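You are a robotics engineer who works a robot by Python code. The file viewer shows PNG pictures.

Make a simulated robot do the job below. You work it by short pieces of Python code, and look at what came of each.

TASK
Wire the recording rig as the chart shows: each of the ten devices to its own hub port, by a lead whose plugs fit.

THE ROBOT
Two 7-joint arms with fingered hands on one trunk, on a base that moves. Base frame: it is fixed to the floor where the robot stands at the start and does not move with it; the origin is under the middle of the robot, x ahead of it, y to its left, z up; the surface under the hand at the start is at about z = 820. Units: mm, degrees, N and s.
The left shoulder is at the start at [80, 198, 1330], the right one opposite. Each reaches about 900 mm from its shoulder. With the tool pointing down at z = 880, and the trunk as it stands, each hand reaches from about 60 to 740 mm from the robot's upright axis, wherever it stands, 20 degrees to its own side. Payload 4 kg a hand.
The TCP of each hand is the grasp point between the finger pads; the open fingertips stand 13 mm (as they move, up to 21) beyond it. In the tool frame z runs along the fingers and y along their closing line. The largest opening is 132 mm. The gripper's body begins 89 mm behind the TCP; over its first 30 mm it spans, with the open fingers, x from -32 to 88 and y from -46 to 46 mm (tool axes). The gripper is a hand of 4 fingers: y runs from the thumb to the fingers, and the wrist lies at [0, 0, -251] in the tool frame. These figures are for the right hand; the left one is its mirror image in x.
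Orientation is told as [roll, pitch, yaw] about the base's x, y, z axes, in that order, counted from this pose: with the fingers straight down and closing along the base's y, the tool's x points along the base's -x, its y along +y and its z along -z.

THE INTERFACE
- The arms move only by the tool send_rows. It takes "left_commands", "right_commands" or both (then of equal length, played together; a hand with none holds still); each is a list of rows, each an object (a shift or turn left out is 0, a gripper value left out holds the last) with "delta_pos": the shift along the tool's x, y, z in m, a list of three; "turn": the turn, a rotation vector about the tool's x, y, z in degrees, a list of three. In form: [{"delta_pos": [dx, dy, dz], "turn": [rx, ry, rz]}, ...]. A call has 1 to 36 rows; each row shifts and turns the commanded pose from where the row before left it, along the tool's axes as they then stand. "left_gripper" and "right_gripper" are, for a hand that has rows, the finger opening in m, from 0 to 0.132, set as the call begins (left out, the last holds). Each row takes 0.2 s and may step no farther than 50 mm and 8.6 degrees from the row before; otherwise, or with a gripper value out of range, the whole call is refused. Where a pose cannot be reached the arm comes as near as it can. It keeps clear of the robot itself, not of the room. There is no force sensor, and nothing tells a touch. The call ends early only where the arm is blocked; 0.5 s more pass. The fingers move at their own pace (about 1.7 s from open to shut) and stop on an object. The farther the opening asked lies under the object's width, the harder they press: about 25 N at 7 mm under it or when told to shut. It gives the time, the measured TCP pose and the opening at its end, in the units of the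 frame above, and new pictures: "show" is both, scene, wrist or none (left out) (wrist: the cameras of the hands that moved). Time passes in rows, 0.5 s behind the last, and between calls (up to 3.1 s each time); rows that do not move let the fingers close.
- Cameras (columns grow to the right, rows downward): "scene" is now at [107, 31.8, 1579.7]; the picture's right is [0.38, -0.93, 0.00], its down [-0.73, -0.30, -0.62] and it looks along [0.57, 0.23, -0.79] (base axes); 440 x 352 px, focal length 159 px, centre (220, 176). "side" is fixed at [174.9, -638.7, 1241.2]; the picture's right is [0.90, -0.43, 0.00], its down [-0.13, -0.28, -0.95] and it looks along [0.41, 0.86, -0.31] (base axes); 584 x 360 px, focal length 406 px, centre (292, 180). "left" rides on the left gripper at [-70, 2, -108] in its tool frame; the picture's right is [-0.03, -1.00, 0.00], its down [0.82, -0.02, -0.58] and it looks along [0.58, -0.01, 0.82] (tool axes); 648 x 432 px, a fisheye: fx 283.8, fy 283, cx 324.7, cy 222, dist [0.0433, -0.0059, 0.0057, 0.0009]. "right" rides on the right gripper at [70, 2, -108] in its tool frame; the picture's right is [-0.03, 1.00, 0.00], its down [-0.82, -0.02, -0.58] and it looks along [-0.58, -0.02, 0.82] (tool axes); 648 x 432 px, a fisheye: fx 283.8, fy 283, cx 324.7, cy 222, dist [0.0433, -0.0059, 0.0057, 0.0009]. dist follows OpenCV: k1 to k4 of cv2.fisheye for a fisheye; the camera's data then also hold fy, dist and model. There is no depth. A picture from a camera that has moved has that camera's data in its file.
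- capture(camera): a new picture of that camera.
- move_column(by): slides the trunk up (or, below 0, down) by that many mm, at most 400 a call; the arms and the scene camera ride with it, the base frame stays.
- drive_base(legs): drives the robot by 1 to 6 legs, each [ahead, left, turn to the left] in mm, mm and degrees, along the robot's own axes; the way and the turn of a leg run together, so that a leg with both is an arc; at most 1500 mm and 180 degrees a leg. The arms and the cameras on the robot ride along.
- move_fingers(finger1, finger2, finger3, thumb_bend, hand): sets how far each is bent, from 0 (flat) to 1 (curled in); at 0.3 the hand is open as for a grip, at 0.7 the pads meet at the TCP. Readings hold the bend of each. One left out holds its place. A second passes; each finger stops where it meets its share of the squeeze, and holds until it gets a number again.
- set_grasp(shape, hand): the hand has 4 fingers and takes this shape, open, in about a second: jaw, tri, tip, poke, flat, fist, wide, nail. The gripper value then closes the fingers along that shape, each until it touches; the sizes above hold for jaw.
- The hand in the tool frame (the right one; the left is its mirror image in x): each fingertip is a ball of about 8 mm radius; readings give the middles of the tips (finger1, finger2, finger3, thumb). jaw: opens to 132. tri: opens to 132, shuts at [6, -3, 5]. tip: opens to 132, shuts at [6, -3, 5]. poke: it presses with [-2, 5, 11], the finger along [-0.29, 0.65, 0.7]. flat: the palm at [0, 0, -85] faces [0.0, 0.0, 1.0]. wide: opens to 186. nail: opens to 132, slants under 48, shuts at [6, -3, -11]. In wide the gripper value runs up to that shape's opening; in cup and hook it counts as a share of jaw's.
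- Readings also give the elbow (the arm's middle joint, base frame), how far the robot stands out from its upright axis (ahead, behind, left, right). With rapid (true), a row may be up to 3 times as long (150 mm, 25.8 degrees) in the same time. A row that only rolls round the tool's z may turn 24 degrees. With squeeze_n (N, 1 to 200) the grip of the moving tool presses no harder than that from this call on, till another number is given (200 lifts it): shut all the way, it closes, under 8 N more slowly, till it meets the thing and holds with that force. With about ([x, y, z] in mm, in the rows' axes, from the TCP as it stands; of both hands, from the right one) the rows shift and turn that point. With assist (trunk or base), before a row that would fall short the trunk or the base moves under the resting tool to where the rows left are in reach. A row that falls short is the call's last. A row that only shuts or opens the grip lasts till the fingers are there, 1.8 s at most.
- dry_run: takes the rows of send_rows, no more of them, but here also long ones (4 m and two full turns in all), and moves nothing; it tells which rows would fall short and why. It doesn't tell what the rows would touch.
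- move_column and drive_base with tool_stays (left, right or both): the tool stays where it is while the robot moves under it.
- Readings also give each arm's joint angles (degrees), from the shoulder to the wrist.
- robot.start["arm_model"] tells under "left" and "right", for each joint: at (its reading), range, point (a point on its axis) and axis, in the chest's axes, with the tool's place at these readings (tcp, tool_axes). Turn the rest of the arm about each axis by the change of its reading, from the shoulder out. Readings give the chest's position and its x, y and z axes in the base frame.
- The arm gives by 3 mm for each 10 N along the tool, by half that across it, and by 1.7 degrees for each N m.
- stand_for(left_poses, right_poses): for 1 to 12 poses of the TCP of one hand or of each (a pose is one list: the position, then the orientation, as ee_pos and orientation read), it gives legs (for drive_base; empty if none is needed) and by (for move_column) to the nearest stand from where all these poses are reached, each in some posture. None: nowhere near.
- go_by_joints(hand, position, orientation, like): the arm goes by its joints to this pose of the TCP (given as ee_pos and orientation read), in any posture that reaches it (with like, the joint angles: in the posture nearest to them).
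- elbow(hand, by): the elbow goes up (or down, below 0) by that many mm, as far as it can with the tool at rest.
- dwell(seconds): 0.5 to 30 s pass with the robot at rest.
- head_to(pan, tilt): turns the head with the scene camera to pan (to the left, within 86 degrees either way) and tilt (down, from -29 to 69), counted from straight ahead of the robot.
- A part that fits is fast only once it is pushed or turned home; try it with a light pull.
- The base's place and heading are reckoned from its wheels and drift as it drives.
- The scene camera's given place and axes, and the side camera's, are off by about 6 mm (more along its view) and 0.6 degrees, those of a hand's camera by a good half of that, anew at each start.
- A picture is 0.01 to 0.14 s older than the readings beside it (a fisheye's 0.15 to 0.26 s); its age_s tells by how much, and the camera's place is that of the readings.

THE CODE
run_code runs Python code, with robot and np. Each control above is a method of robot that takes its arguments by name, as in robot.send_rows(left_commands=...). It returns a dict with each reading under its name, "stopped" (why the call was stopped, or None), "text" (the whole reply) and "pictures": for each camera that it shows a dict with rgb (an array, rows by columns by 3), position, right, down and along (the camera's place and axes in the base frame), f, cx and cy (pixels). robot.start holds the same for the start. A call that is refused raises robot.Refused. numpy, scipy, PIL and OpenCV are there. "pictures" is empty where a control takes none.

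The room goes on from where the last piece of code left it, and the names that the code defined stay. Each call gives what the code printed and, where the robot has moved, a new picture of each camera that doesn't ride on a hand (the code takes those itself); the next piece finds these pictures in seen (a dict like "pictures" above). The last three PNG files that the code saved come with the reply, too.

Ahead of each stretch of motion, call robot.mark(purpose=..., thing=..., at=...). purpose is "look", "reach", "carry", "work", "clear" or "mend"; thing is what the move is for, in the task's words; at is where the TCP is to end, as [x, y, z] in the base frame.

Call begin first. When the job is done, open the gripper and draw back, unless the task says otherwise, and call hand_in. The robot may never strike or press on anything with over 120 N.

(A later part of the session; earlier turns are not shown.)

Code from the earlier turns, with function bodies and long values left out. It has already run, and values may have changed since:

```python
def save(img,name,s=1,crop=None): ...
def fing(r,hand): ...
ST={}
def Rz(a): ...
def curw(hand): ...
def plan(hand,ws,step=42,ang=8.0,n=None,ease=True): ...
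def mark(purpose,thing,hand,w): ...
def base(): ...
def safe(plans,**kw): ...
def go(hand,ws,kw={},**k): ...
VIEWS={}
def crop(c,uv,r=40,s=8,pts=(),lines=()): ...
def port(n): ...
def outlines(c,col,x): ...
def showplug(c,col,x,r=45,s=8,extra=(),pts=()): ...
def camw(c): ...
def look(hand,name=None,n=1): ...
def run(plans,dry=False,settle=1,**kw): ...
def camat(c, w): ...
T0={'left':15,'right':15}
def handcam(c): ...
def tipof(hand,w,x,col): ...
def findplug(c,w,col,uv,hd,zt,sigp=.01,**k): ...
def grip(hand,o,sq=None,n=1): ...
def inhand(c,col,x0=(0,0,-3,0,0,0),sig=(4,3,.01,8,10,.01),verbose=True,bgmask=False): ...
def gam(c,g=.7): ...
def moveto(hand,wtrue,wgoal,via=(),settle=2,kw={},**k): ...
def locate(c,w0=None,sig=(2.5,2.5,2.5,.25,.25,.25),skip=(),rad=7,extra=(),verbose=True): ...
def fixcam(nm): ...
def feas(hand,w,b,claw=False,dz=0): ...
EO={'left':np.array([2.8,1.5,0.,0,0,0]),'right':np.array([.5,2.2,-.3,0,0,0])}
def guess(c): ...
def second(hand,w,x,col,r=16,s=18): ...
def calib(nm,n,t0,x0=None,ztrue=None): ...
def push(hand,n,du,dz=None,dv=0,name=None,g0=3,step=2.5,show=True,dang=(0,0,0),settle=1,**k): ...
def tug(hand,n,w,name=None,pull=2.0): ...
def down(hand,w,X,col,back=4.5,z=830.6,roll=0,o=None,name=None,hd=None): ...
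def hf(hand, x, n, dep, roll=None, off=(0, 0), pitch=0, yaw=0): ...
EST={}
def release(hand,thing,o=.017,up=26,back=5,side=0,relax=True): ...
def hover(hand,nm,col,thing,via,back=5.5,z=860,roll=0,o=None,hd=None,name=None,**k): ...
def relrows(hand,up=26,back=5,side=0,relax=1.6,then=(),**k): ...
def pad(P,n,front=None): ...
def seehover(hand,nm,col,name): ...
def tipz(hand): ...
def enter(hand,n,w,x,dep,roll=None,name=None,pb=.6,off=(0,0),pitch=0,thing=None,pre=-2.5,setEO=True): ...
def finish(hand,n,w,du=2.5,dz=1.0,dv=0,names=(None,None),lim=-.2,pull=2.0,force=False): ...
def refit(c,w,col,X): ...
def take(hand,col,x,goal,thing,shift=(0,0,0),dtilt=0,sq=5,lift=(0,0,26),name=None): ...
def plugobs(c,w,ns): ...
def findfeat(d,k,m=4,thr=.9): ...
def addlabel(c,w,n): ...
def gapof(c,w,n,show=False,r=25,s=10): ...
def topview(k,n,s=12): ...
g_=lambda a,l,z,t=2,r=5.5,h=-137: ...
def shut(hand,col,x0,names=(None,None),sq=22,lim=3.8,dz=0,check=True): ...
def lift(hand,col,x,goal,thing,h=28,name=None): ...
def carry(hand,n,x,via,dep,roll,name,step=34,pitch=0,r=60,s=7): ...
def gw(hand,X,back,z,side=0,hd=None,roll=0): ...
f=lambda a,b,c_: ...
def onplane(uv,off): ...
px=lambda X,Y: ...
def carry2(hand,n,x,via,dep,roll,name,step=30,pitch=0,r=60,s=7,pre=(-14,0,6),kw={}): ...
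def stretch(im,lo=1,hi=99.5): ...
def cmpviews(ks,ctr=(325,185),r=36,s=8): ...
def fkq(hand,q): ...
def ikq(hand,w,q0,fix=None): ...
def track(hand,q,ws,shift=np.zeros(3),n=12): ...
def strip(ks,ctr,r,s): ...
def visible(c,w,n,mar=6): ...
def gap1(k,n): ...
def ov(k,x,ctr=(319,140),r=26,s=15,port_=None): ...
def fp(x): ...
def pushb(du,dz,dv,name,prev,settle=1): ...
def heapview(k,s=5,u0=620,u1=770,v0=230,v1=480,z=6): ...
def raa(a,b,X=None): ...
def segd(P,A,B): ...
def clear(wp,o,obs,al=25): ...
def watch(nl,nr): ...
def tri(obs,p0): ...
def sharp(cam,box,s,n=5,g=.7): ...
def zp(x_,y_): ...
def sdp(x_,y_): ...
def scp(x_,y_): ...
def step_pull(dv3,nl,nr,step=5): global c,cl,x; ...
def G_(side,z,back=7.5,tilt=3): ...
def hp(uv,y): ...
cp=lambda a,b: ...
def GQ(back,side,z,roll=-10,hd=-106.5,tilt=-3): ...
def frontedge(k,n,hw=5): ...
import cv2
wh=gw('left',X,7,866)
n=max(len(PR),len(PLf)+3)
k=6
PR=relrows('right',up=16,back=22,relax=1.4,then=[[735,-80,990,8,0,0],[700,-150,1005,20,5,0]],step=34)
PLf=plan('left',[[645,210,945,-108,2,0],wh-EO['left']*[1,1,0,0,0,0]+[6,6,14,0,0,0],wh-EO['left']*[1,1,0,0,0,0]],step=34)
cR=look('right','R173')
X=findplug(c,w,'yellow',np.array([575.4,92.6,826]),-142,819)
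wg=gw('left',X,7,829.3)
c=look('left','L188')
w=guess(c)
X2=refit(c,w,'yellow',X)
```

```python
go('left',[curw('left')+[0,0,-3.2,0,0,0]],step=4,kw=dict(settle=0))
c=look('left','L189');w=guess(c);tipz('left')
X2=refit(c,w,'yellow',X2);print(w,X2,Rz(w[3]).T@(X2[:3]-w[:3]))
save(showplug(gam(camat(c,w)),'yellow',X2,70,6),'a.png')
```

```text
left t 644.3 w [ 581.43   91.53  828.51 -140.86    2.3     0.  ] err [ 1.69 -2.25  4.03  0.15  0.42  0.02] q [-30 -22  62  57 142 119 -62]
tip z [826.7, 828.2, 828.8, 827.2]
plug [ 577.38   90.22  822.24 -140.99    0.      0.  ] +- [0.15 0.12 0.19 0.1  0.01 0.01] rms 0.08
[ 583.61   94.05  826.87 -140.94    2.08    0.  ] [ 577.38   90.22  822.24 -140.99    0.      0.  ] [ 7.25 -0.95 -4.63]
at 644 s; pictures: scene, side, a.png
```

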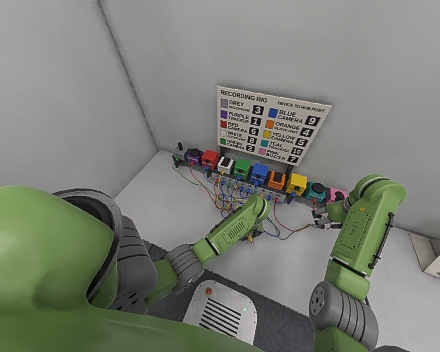

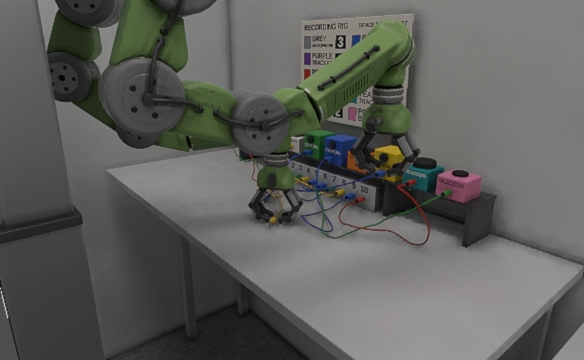

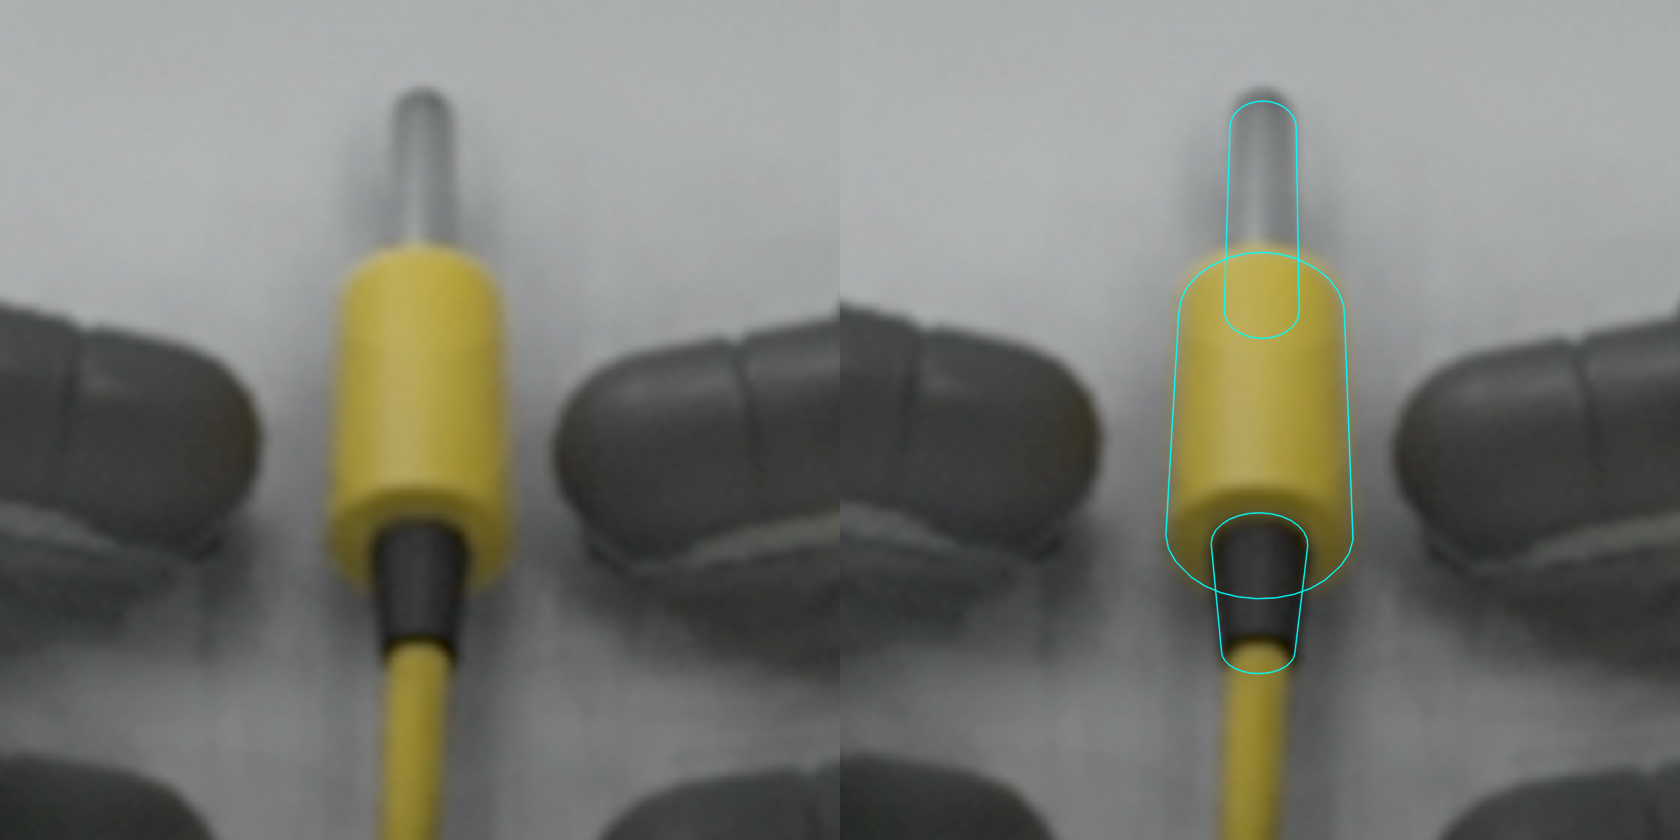

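```python
grip('left',0,22)
x=np.array([7,0,-4,0,0,0.])
c,x=lift('left','yellow',x,'orange','yellow lead to the orange unit',h=30,name='L190')
save(gam(c)['rgb'],'b.png',1.5)
cR=look('right','R174');save(gam(cR)['rgb'],'c.png',1.5)
```

```text
left t 645.0 w [ 580.51   90.9   829.05 -140.86    2.1     0.1 ] err [ 0.78 -2.87  4.56  0.15  0.22  0.12] q [-30 -22  62  57 142 119 -62]
left nail 10.2 [0.72, 0.72, 0.72, 0.58] [[-18.1, 12.9, -11.1], [18.2, 13.2, -10.2], [18.1, -13.5, -10.5], [-18.5, -11.7, -11.1]] None
left t 646.4 w [ 580.18   92.57  856.17 -140.87    2.5    -0.1 ] err [ 0.45 -1.2   1.69  0.15  0.62 -0.08] q [-30 -24  66  58 138 125 -65]
inhand [ 8.73 -0.12 -2.14  0.69  4.25  0.  ] gap 10.6 tips y 175.1 ctr y 170.1 cord -1 rms 0.093
left nail 1.1 [0.75, 0.73, 0.73, 0.62] [[-18.0, 5.9, -10.1], [17.2, 12.3, -11.9], [17.5, -11.1, -11.8], [-17.6, -7.0, -10.0]] None
at 646 s; pictures: scene, side, a.png, b.png, c.png
```

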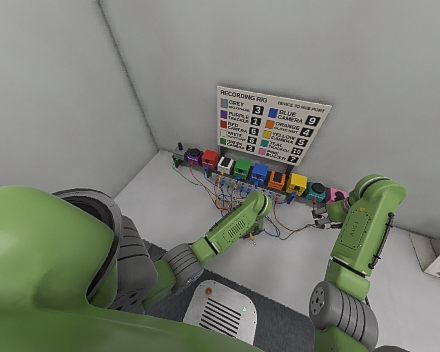

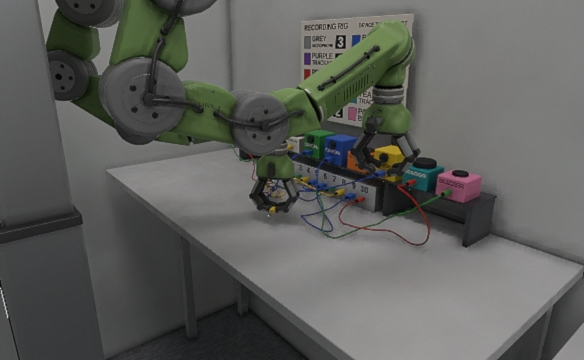

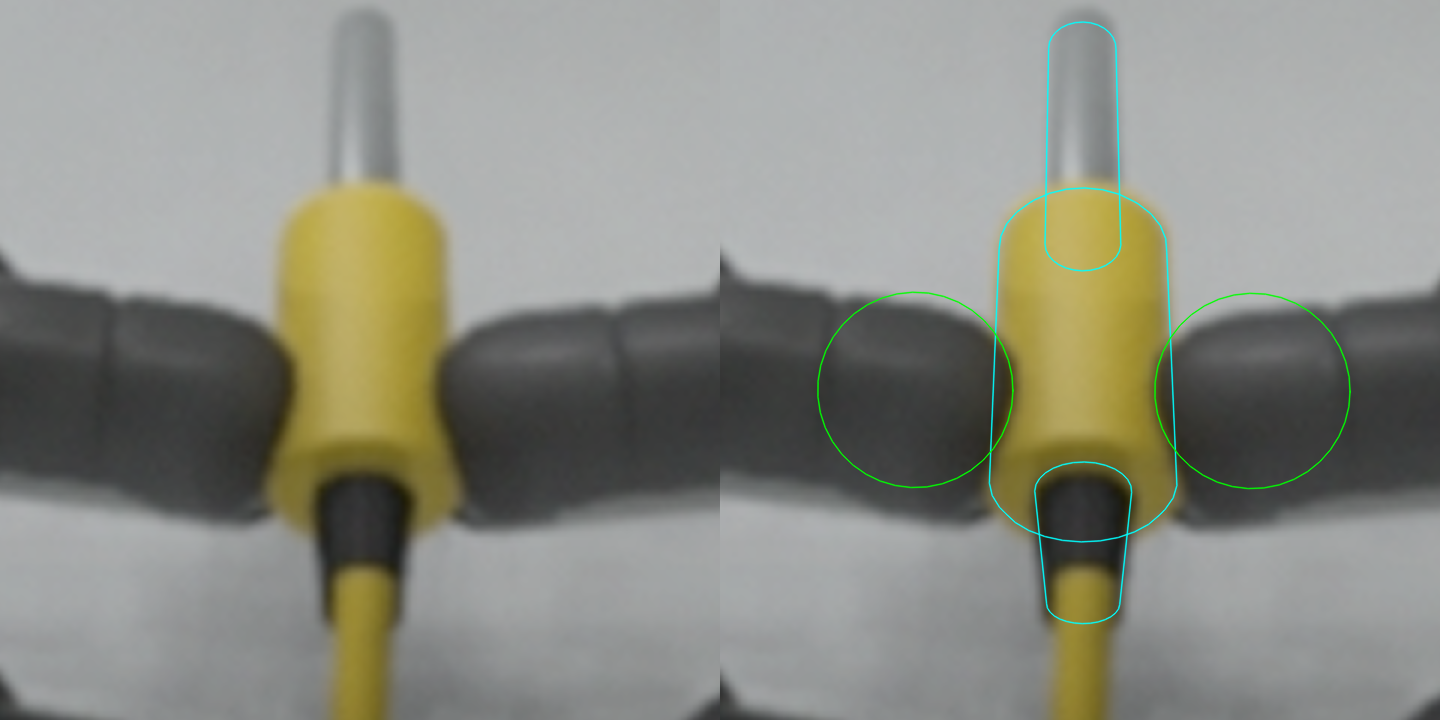

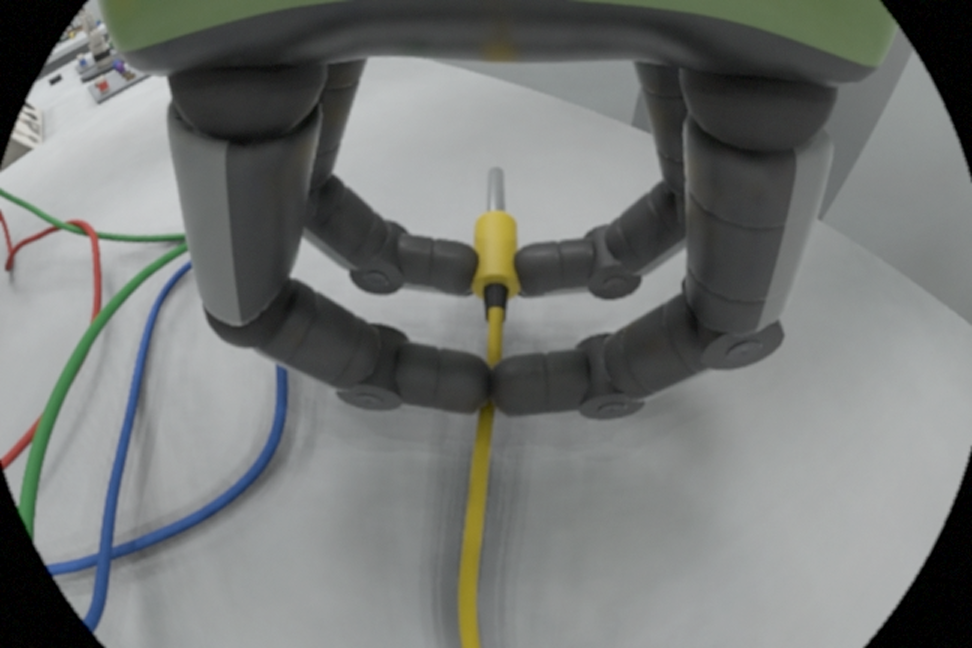

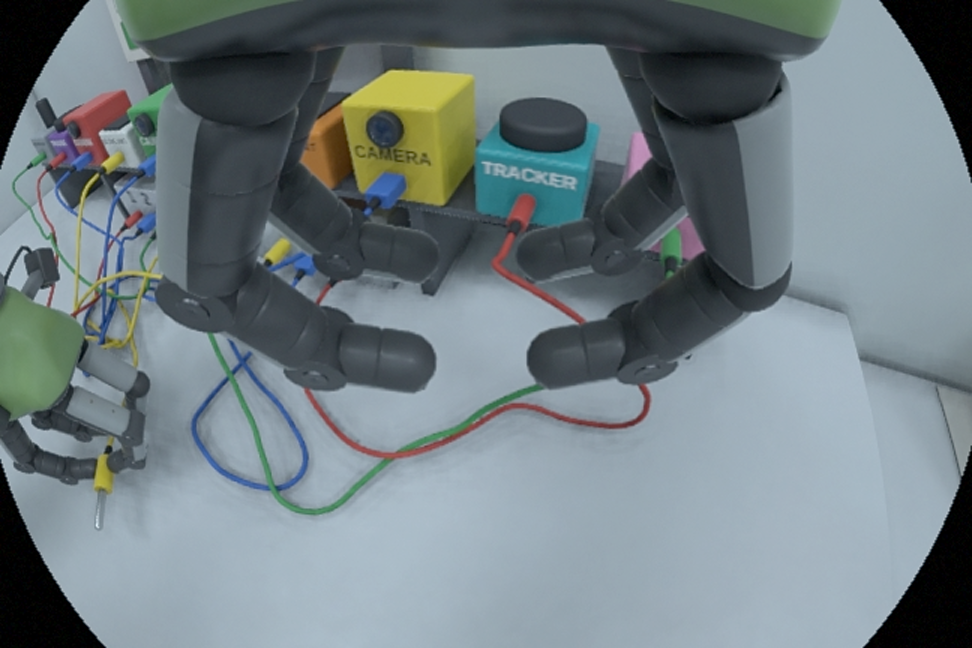

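```python
s=robot.capture(camera='scene')['pictures']['scene']
from PIL import Image
im=Image.fromarray(s['rgb'][170:250,190:290]).resize((1200,960),Image.LANCZOS);im.save('a.png')
print([ (k,VIEWS[k].get('w',camw(VIEWS[k])).round()) for k in list(VIEWS) if k[0]=='L' and k[1:].isdigit() and 176<=int(k[1:])<=187])
print([port('h%d'%i)[1].round(1) for i in range(1,11)])
```

```text
[('L176', array([ 580.,  223.,  884., -140.,    3.,    0.])), ('L177', array([ 581.,  223.,  884., -140.,    3.,    0.])), ('L178', array([ 657.,  415.,  965., -125.,    3.,    0.])), ('L179', array([ 657.,  415.,  965., -125.,    3.,    0.])), ('L180', array([ 657.,  415.,  965., -125.,    3.,    0.])), ('L181', array([ 657.,  414.,  965., -125.,    3.,    0.])), ('L182', array([646., 171., 965., -62.,   3.,  -0.])), ('L183', array([646., 172., 965., -62.,   3.,  -0.])), ('L184', array([656., 347., 971., -75.,   3.,  -0.])), ('L185', array([657., 348., 971., -75.,   3.,  -0.])), ('L186', array([657., 346., 971., -75.,   3.,  -0.])), ('L187', array([ 579.,   94.,  868., -142.,    2.,    0.]))]
[np.float64(359.9), np.float64(321.8), np.float64(283.8), np.float64(245.8), np.float64(207.8), np.float64(169.8), np.float64(131.8), np.float64(93.8), np.float64(55.8), np.float64(17.8)]
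at 646 s; pictures: a.png
```

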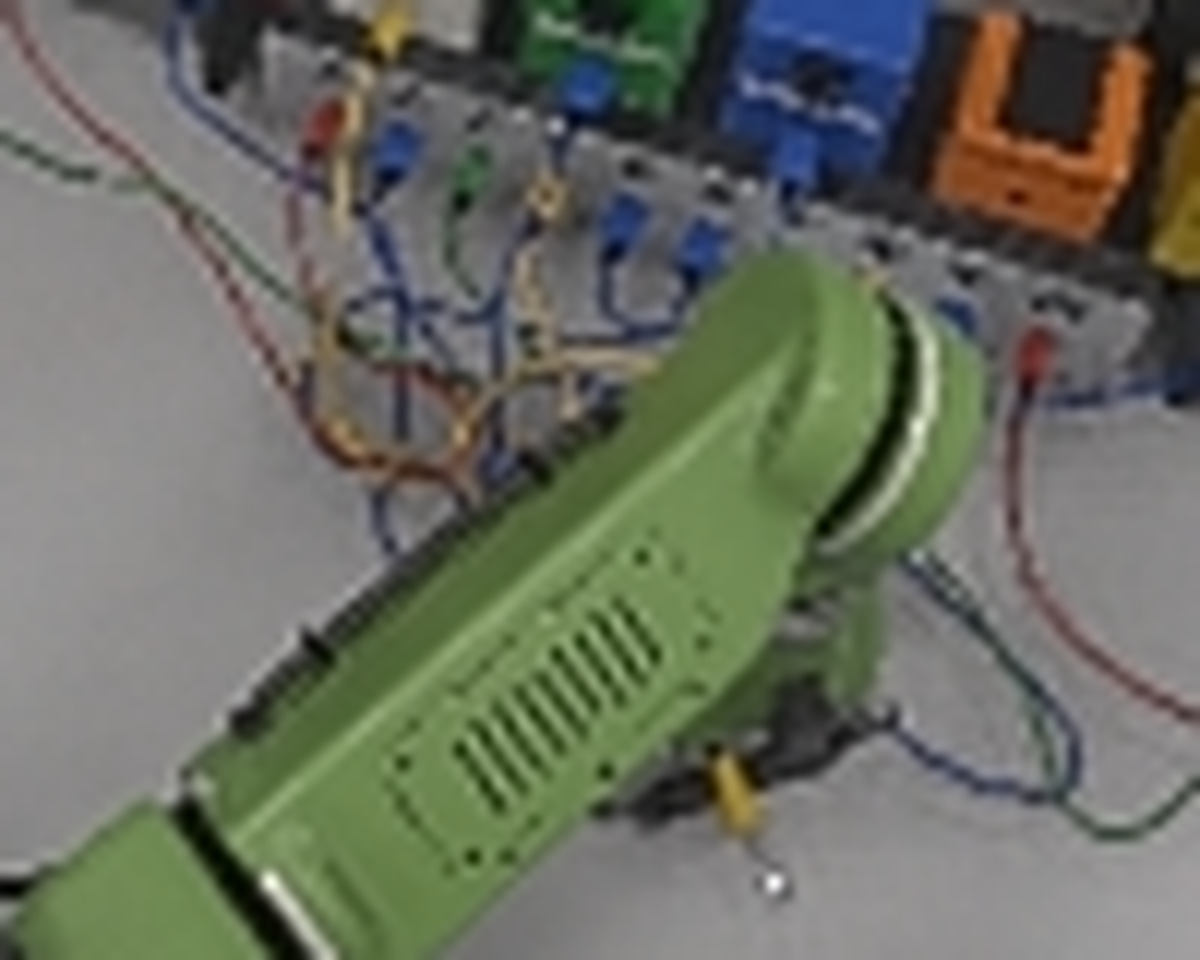

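```python
def big(k,box,s):
    im=gam(VIEWS[k])['rgb'][box[1]:box[3],box[0]:box[2]]
    im=cv2.resize(stretch(im),None,fx=s,fy=s,interpolation=cv2.INTER_LANCZOS4);bl=cv2.GaussianBlur(im,(0,0),s);return cv2.addWeighted(im,1.6,bl,-.6,0)
save(big('L186',(200,80,440,290),5.5),'a.png')
save(big('R158',(0,180,200,432),5),'b.png')
save(sharp('right',(0,90,160,300),6),'c.png')
```

```text
at 646 s; pictures: a.png, b.png, c.png
```

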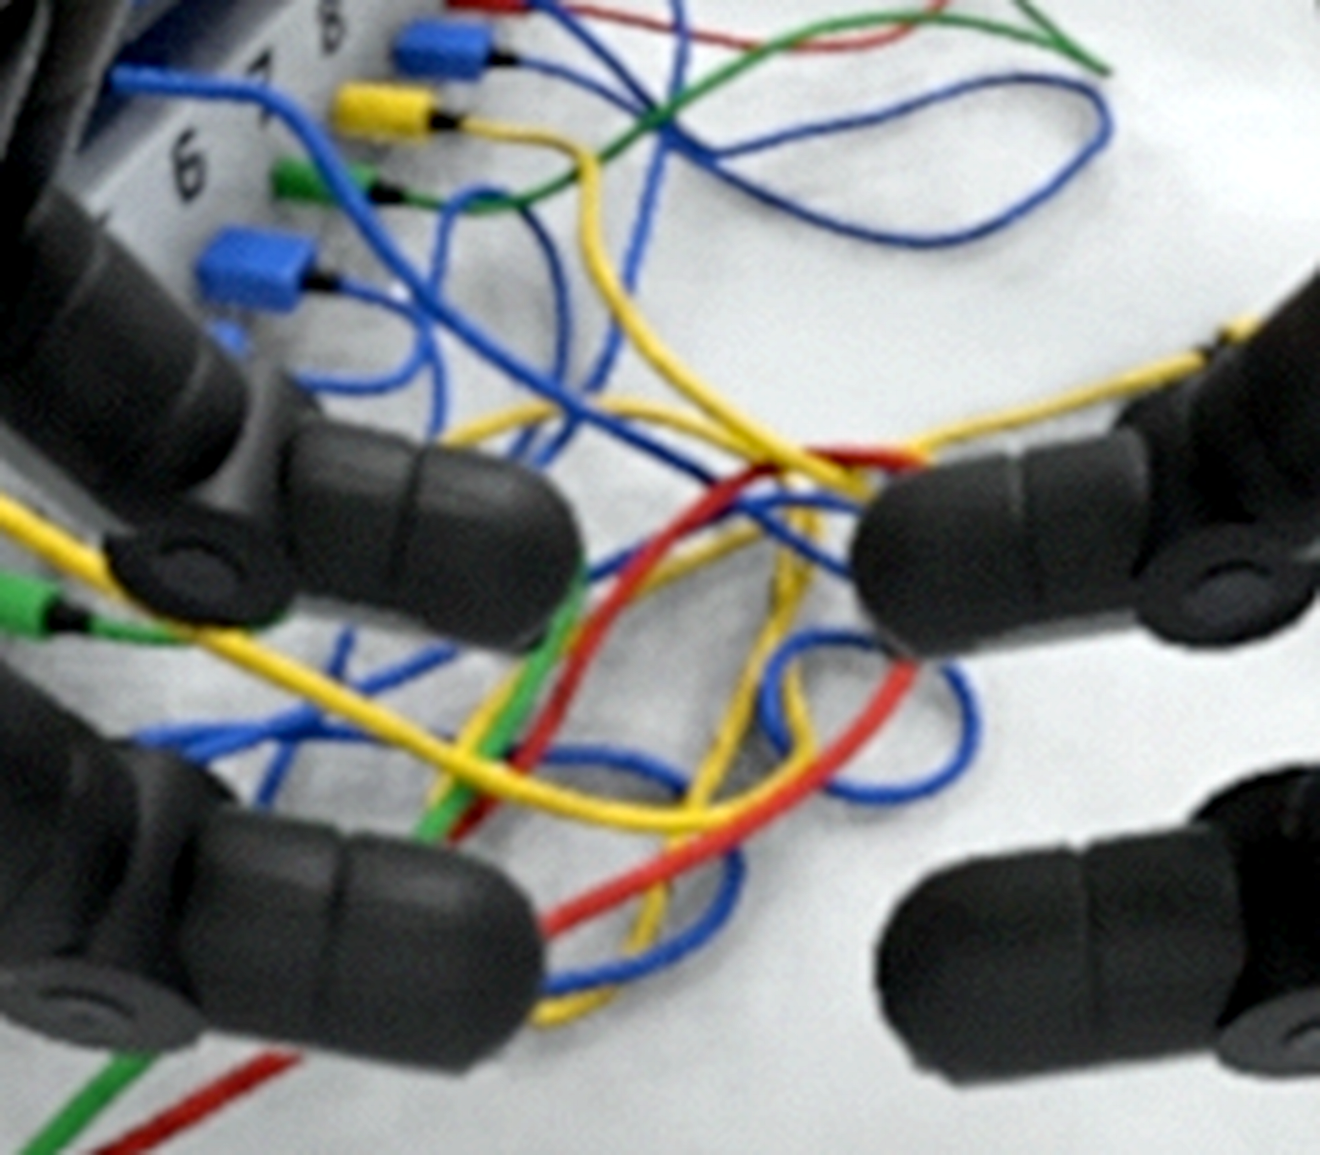

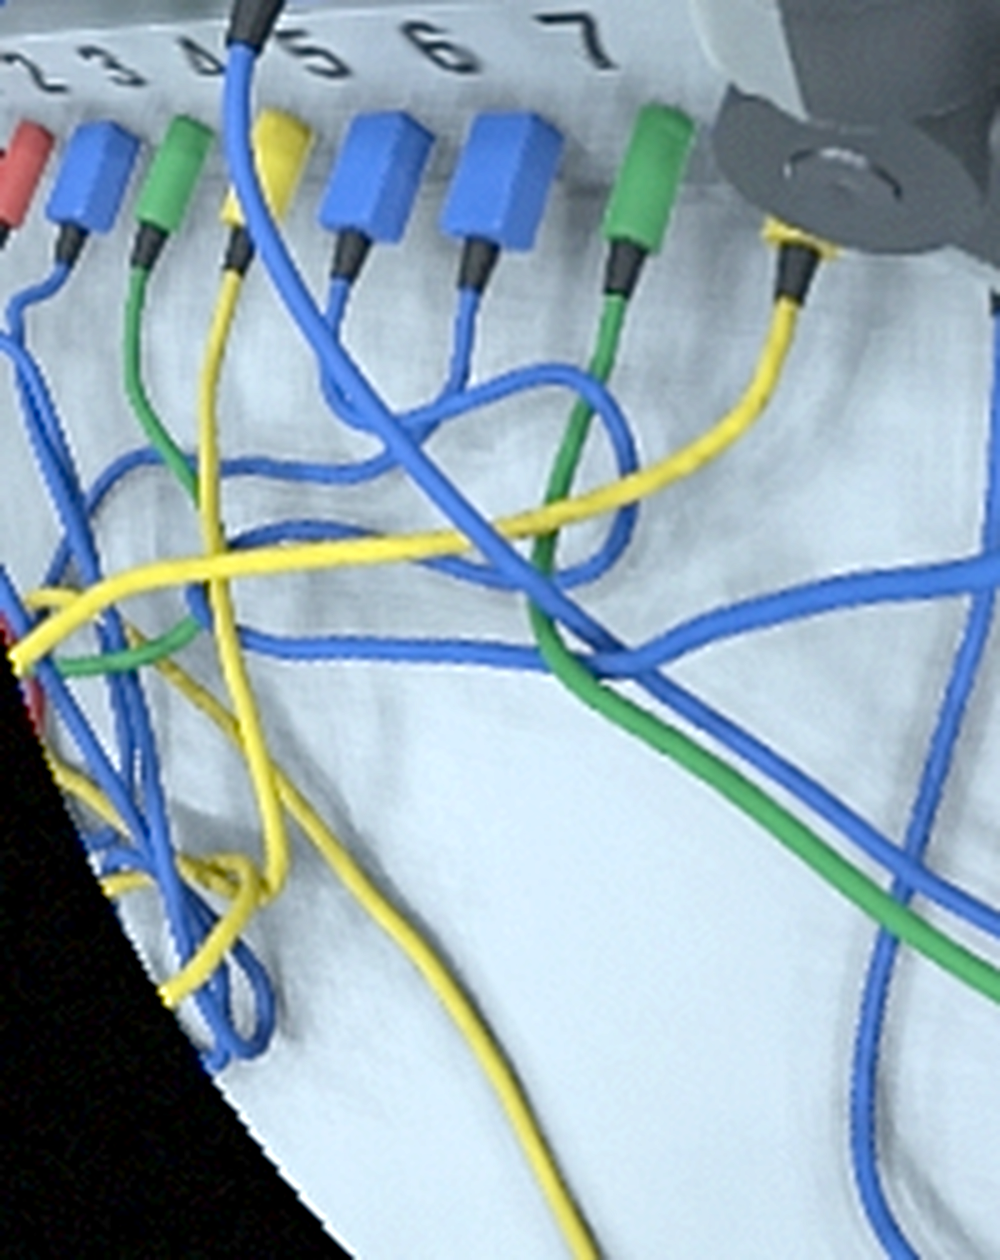

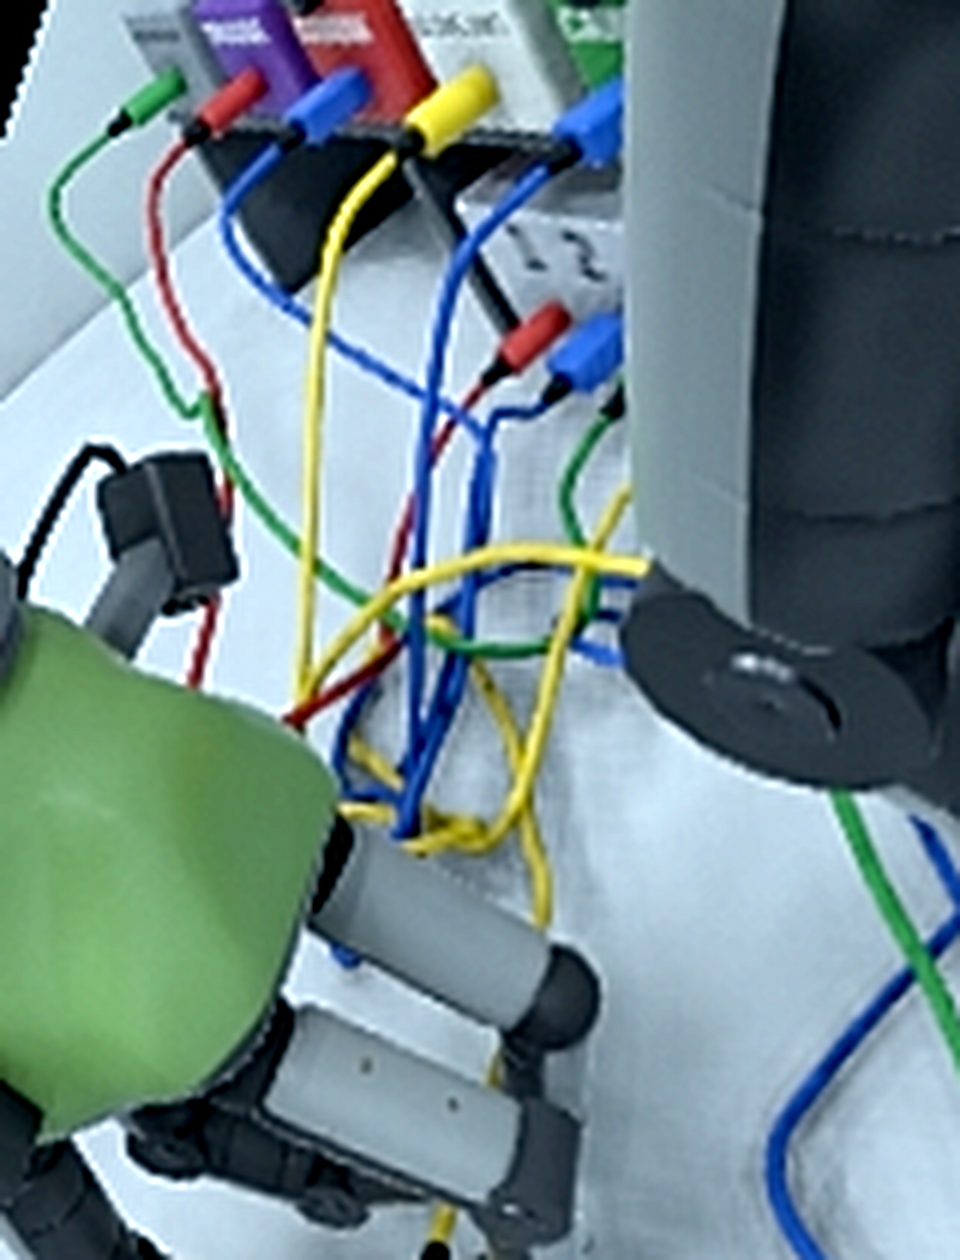

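```python
go('left',[[625,55,895,-110,1,0],[690,40,935,-60,-1,0]],step=24,kw=dict(settle=1,squeeze_n=200,left_gripper=0))
c=look('left','L191');x=inhand(c,'yellow',x,sig=(4,3,2,8,5,.01));fing(ST,'left')
save(gam(c)['rgb'],'a.png',1.5)
save(sharp('right',(0,90,230,350),5),'b.png')
```

```text
left t 649.1 w [690.98  39.12 936.45 -60.05  -1.1   -0.5 ] err [ 0.98 -0.88  1.45 -0.05 -0.1  -0.5 ] q [-31   5  55  49 125 141   6]
inhand [ 9.37 -0.12 -3.03  0.76  6.16  0.  ] gap 10.1 tips y 175.1 ctr y 170.5 cord -4 rms 0.058
left nail 0.8 [0.75, 0.73, 0.74, 0.62] [[-18.0, 5.9, -10.1], [17.2, 12.3, -11.9], [17.5, -11.1, -11.8], [-17.6, -7.0, -10.0]] None
at 649 s; pictures: scene, side, a.png, b.png
```

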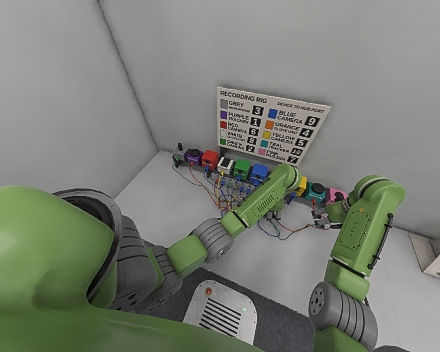

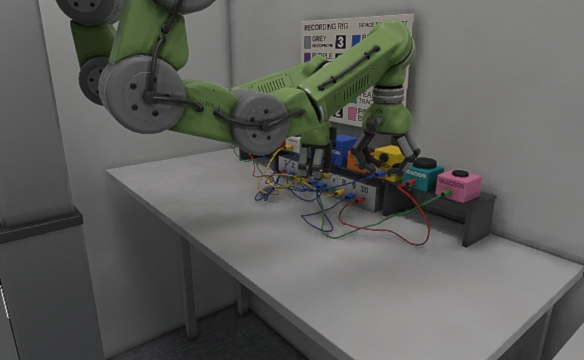

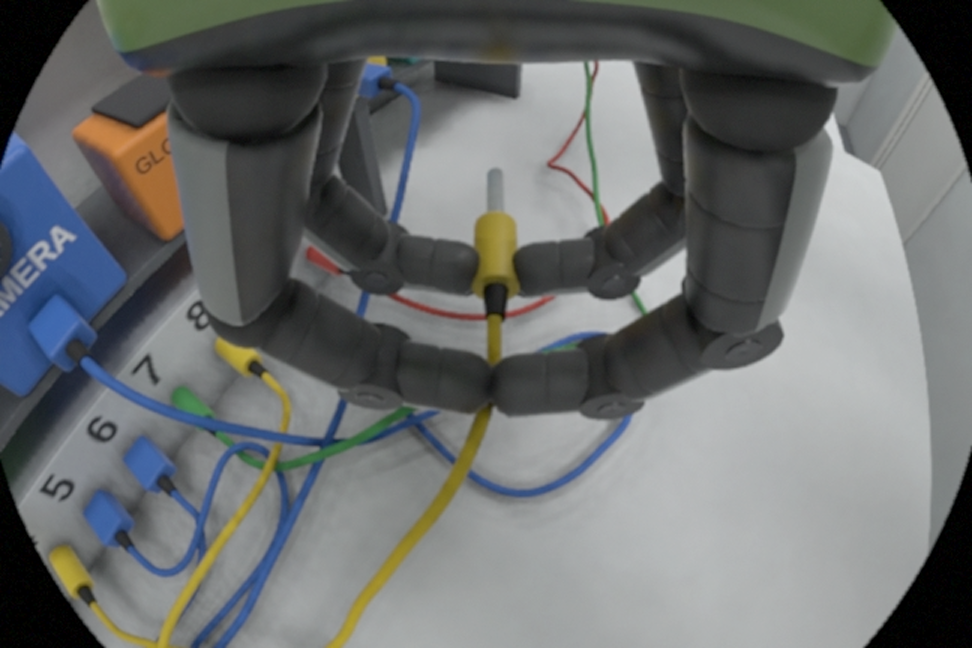

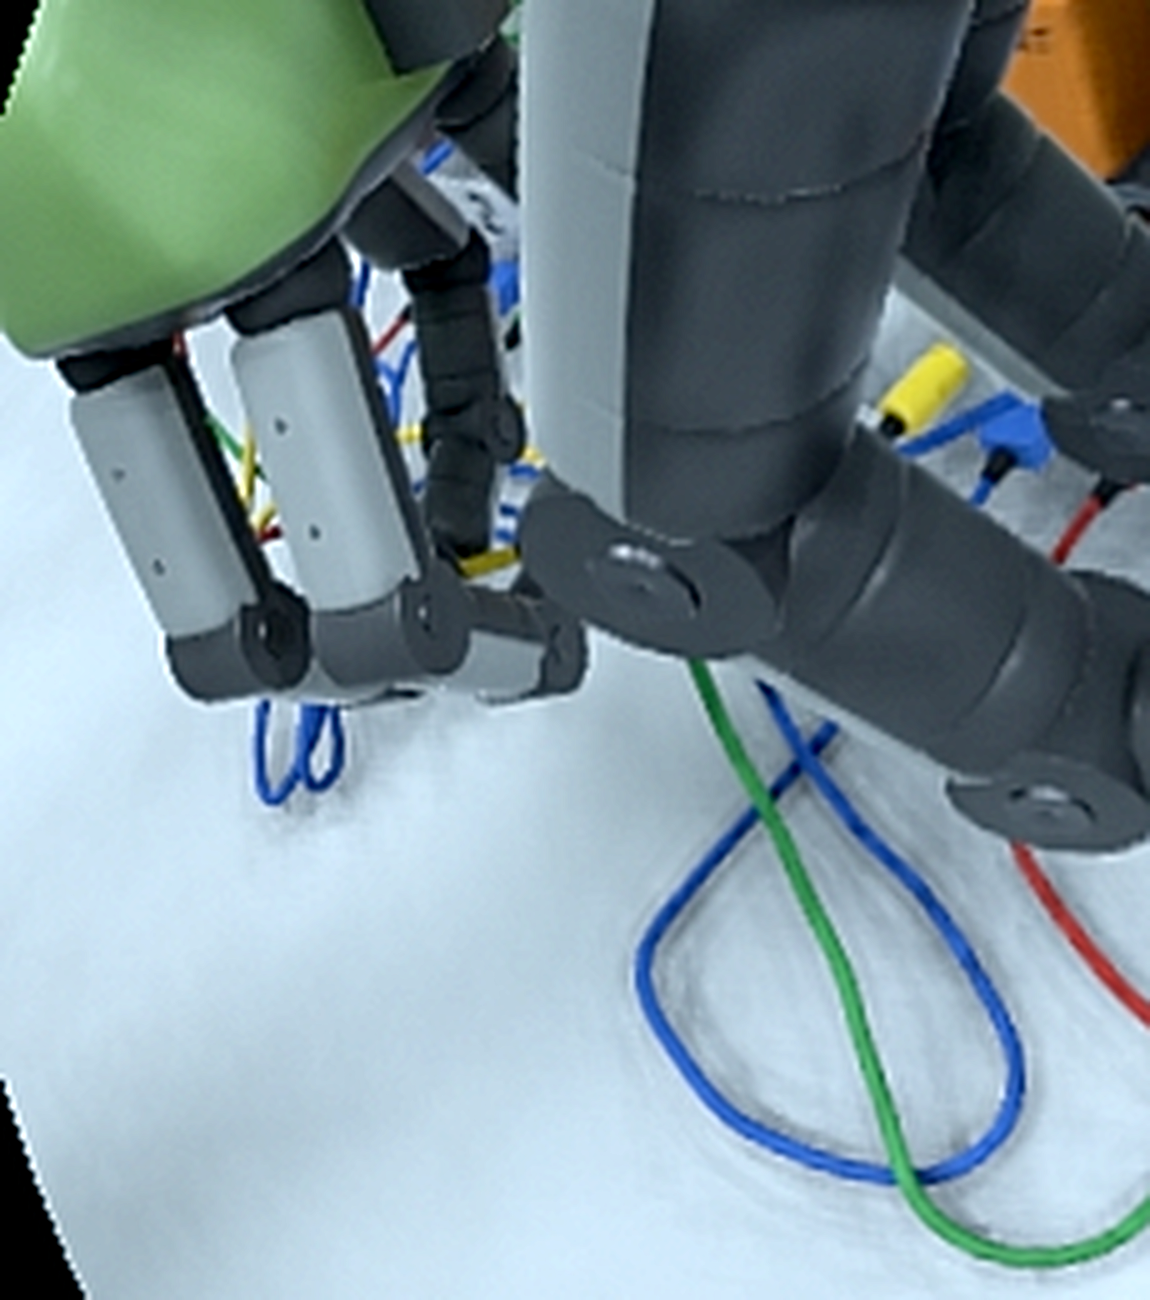

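```python
xb=x-[1.3,0,-1,0,0,0]
c,w,x=carry2('left','orange',xb,[[728,44,942,-22,None,0]],-9,0,'L192',step=24,pitch=1,pre=(-14,0,2))
save(sharp('right',(0,40,330,300),4),'c.png')
```

```text
goal [770.87  50.99 941.04  -0.76  -3.16   0.  ] (np.float64(571.6018057325794), np.float64(-26.49825652604939), np.float64(74.73810878020687))
left t 651.8 w [770.    48.05 940.78  -0.65  -3.2   -0.2 ] err [ 2.17 -1.52 -0.01  0.11 -0.04 -0.2 ] q [-27  30  27  49 128 140  62]
left nail 0.6 [0.75, 0.73, 0.74, 0.62] [[-18.0, 5.9, -10.1], [17.2, 12.3, -11.9], [17.5, -11.1, -11.8], [-17.6, -7.0, -10.0]] None
loc [772.96  51.67 940.71  -0.88  -3.32  -0.21] +- [0.12 0.14 0.19] vs read [ 0.9   1.33 -0.25] orange:0.1 d3:0.0 d4:0.2 tgreenL:0.2 tgreenR:0.1 ttealL:0.0 ttealR:0.1
inhand [ 7.29 -0.08  0.7   0.84 11.94  0.  ] gap 9.8 tips y 175.7 ctr y 167.9 cord 1 rms 0.105
tip [-7.71  0.69  6.44]
at 652 s; pictures: scene, side, a.png, b.png, c.png
```

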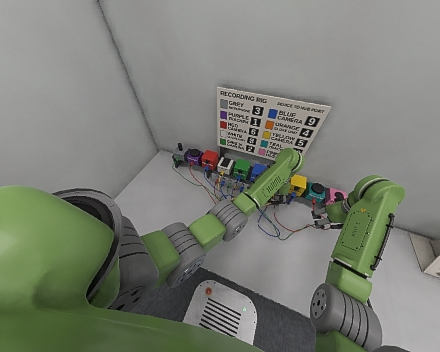

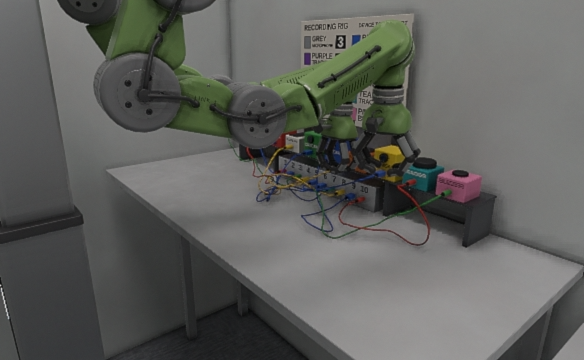

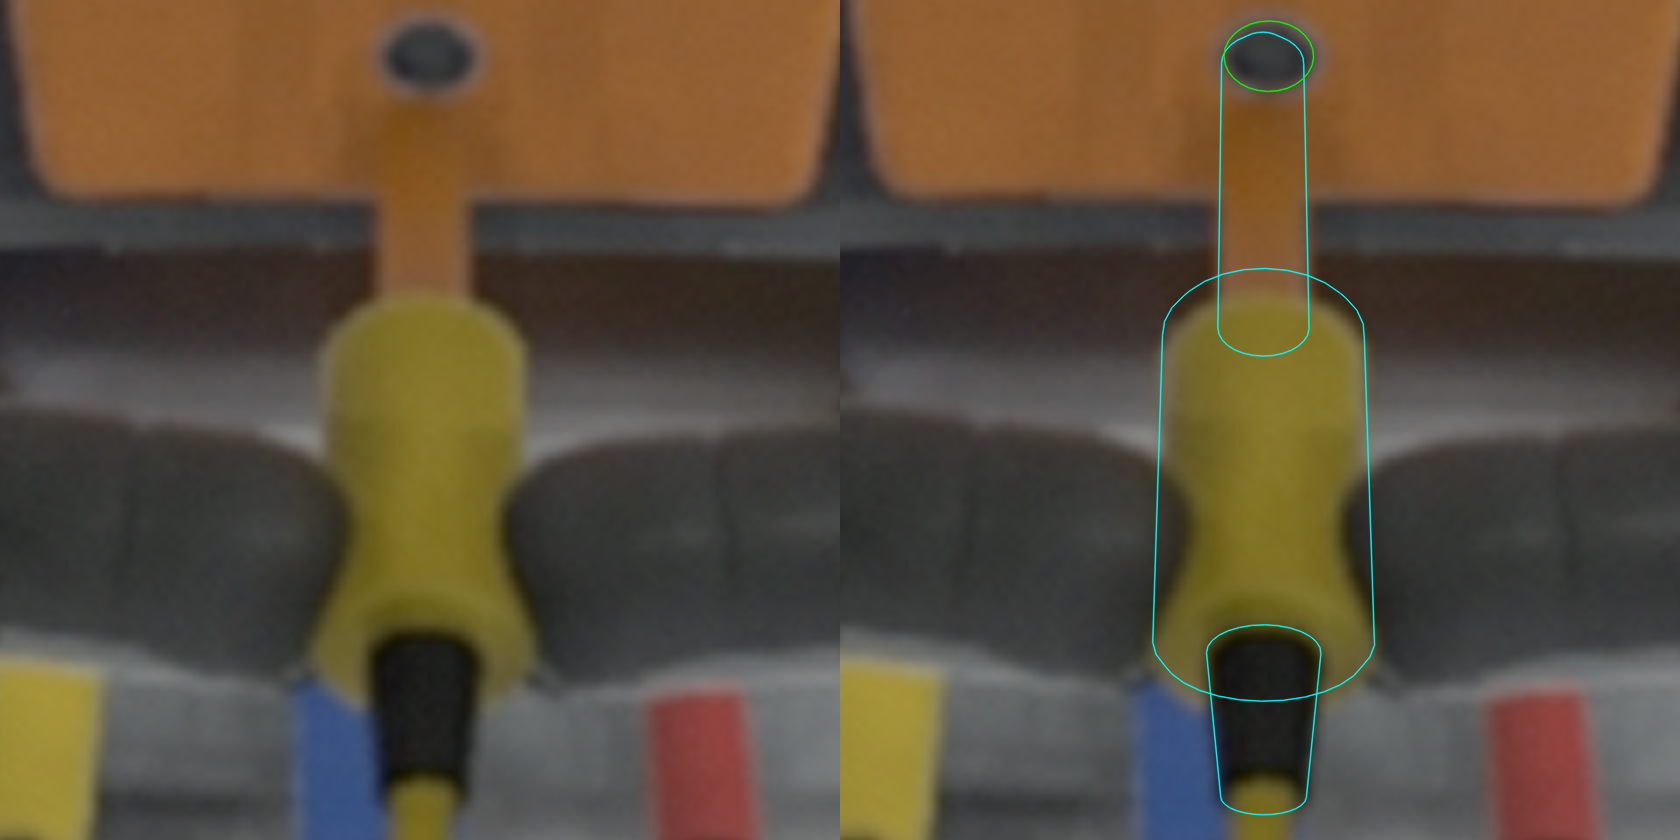

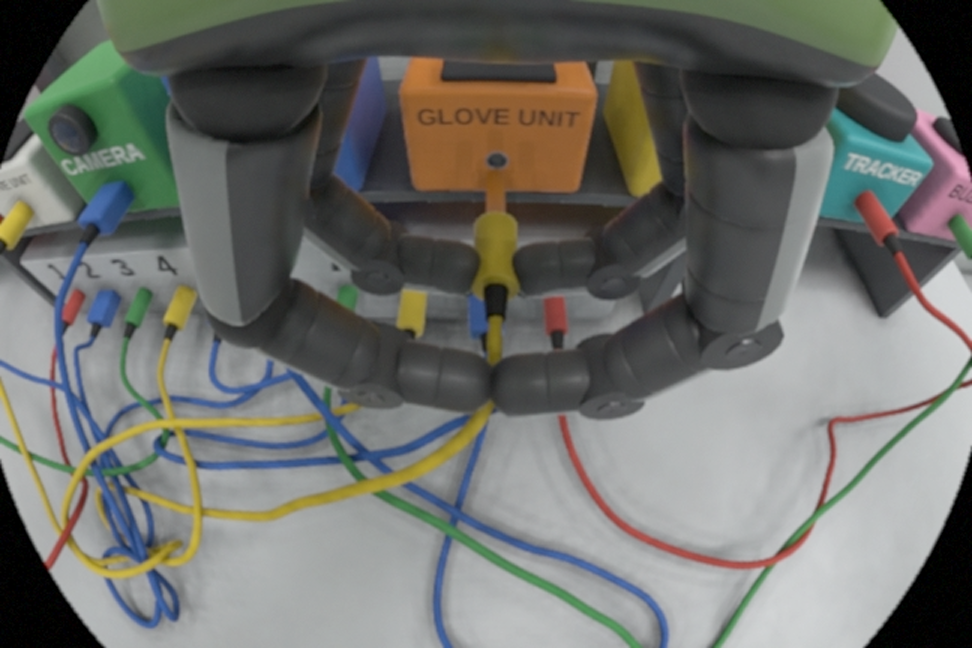

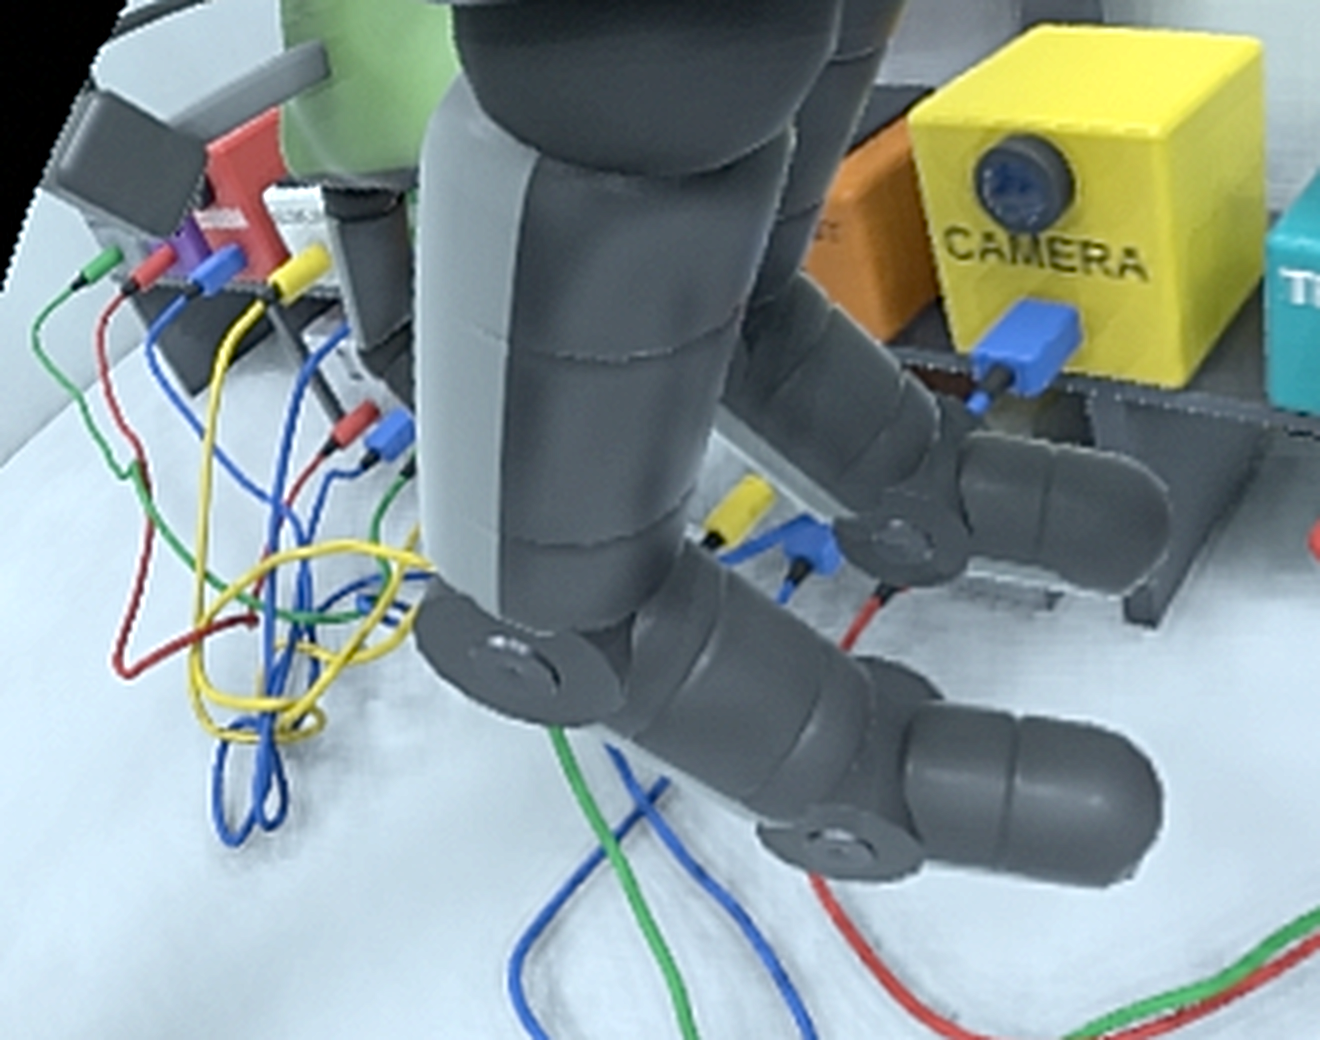

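```python
x191=np.array([9.37,-0.12,-3.03,0.76,6.16,0.])
ims=[]
for k in ['L190','L191','L192']:
    d=gam(handcam(VIEWS[k]));ls=[(np.r_[o,o[:1]],(0,255,255)) for o in outlines(d,'yellow',x191)]
    ims.append(np.vstack([stretch(crop(d,(330,160),62,4.5)),crop(d,(330,160),62,4.5,[],ls)]))
save(np.hstack(ims),'a.png')
for k in ['L191','L192']:
    print(VIEWS[k]['rgb'][104:150:1,328:333].mean((1,2)).round().astype(int))
print(tipof('left',w,x191,'yellow')-port('orange'),tipof('left',w,x191-[1.3,0,-1,0,0,0],'yellow')-port('orange'))
```

```text
Traceback (most recent call last):
  File "code416", line 5, in <module>
    ims.append(np.vstack([stretch(crop(d,(330,160),62,4.5)),crop(d,(330,160),62,4.5,[],ls)]))
                                  ~~~~^^^^^^^^^^^^^^^^^^^^
  File "code20", line 17, in crop
    im=cv2.warpAffine(c['rgb'],M,(2*r*s,2*r*s),flags=cv2.INTER_CUBIC)
cv2.error: OpenCV(4.12.0) :-1: error: (-5:Bad argument) in function 'warpAffine'
> Overload resolution failed:
>  - Can't parse 'dsize'. Sequence item with index 0 has a wrong type
>  - Can't parse 'dsize'. Sequence item with index 0 has a wrong type
at 652 s; pictures: none, as the robot has not moved
```

```python
ims=[]
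for k in ['L190','L191','L192']:
    d=gam(handcam(VIEWS[k]));ls=[(np.r_[o,o[:1]],(0,255,255)) for o in outlines(d,'yellow',x191)]
    ims.append(np.vstack([stretch(crop(d,(330,160),60,5)),crop(d,(330,160),60,5,[],ls)]))
save(np.hstack(ims),'a.png')
print(tipof('left',w,x191,'yellow')-port('orange'),tipof('left',w,x191-[1.3,0,-1,0,0,0],'yellow')-port('orange'))
```

```text
[-5.72  0.55 -1.59] [-6.92  0.57 -0.47]
at 652 s; pictures: a.png
```

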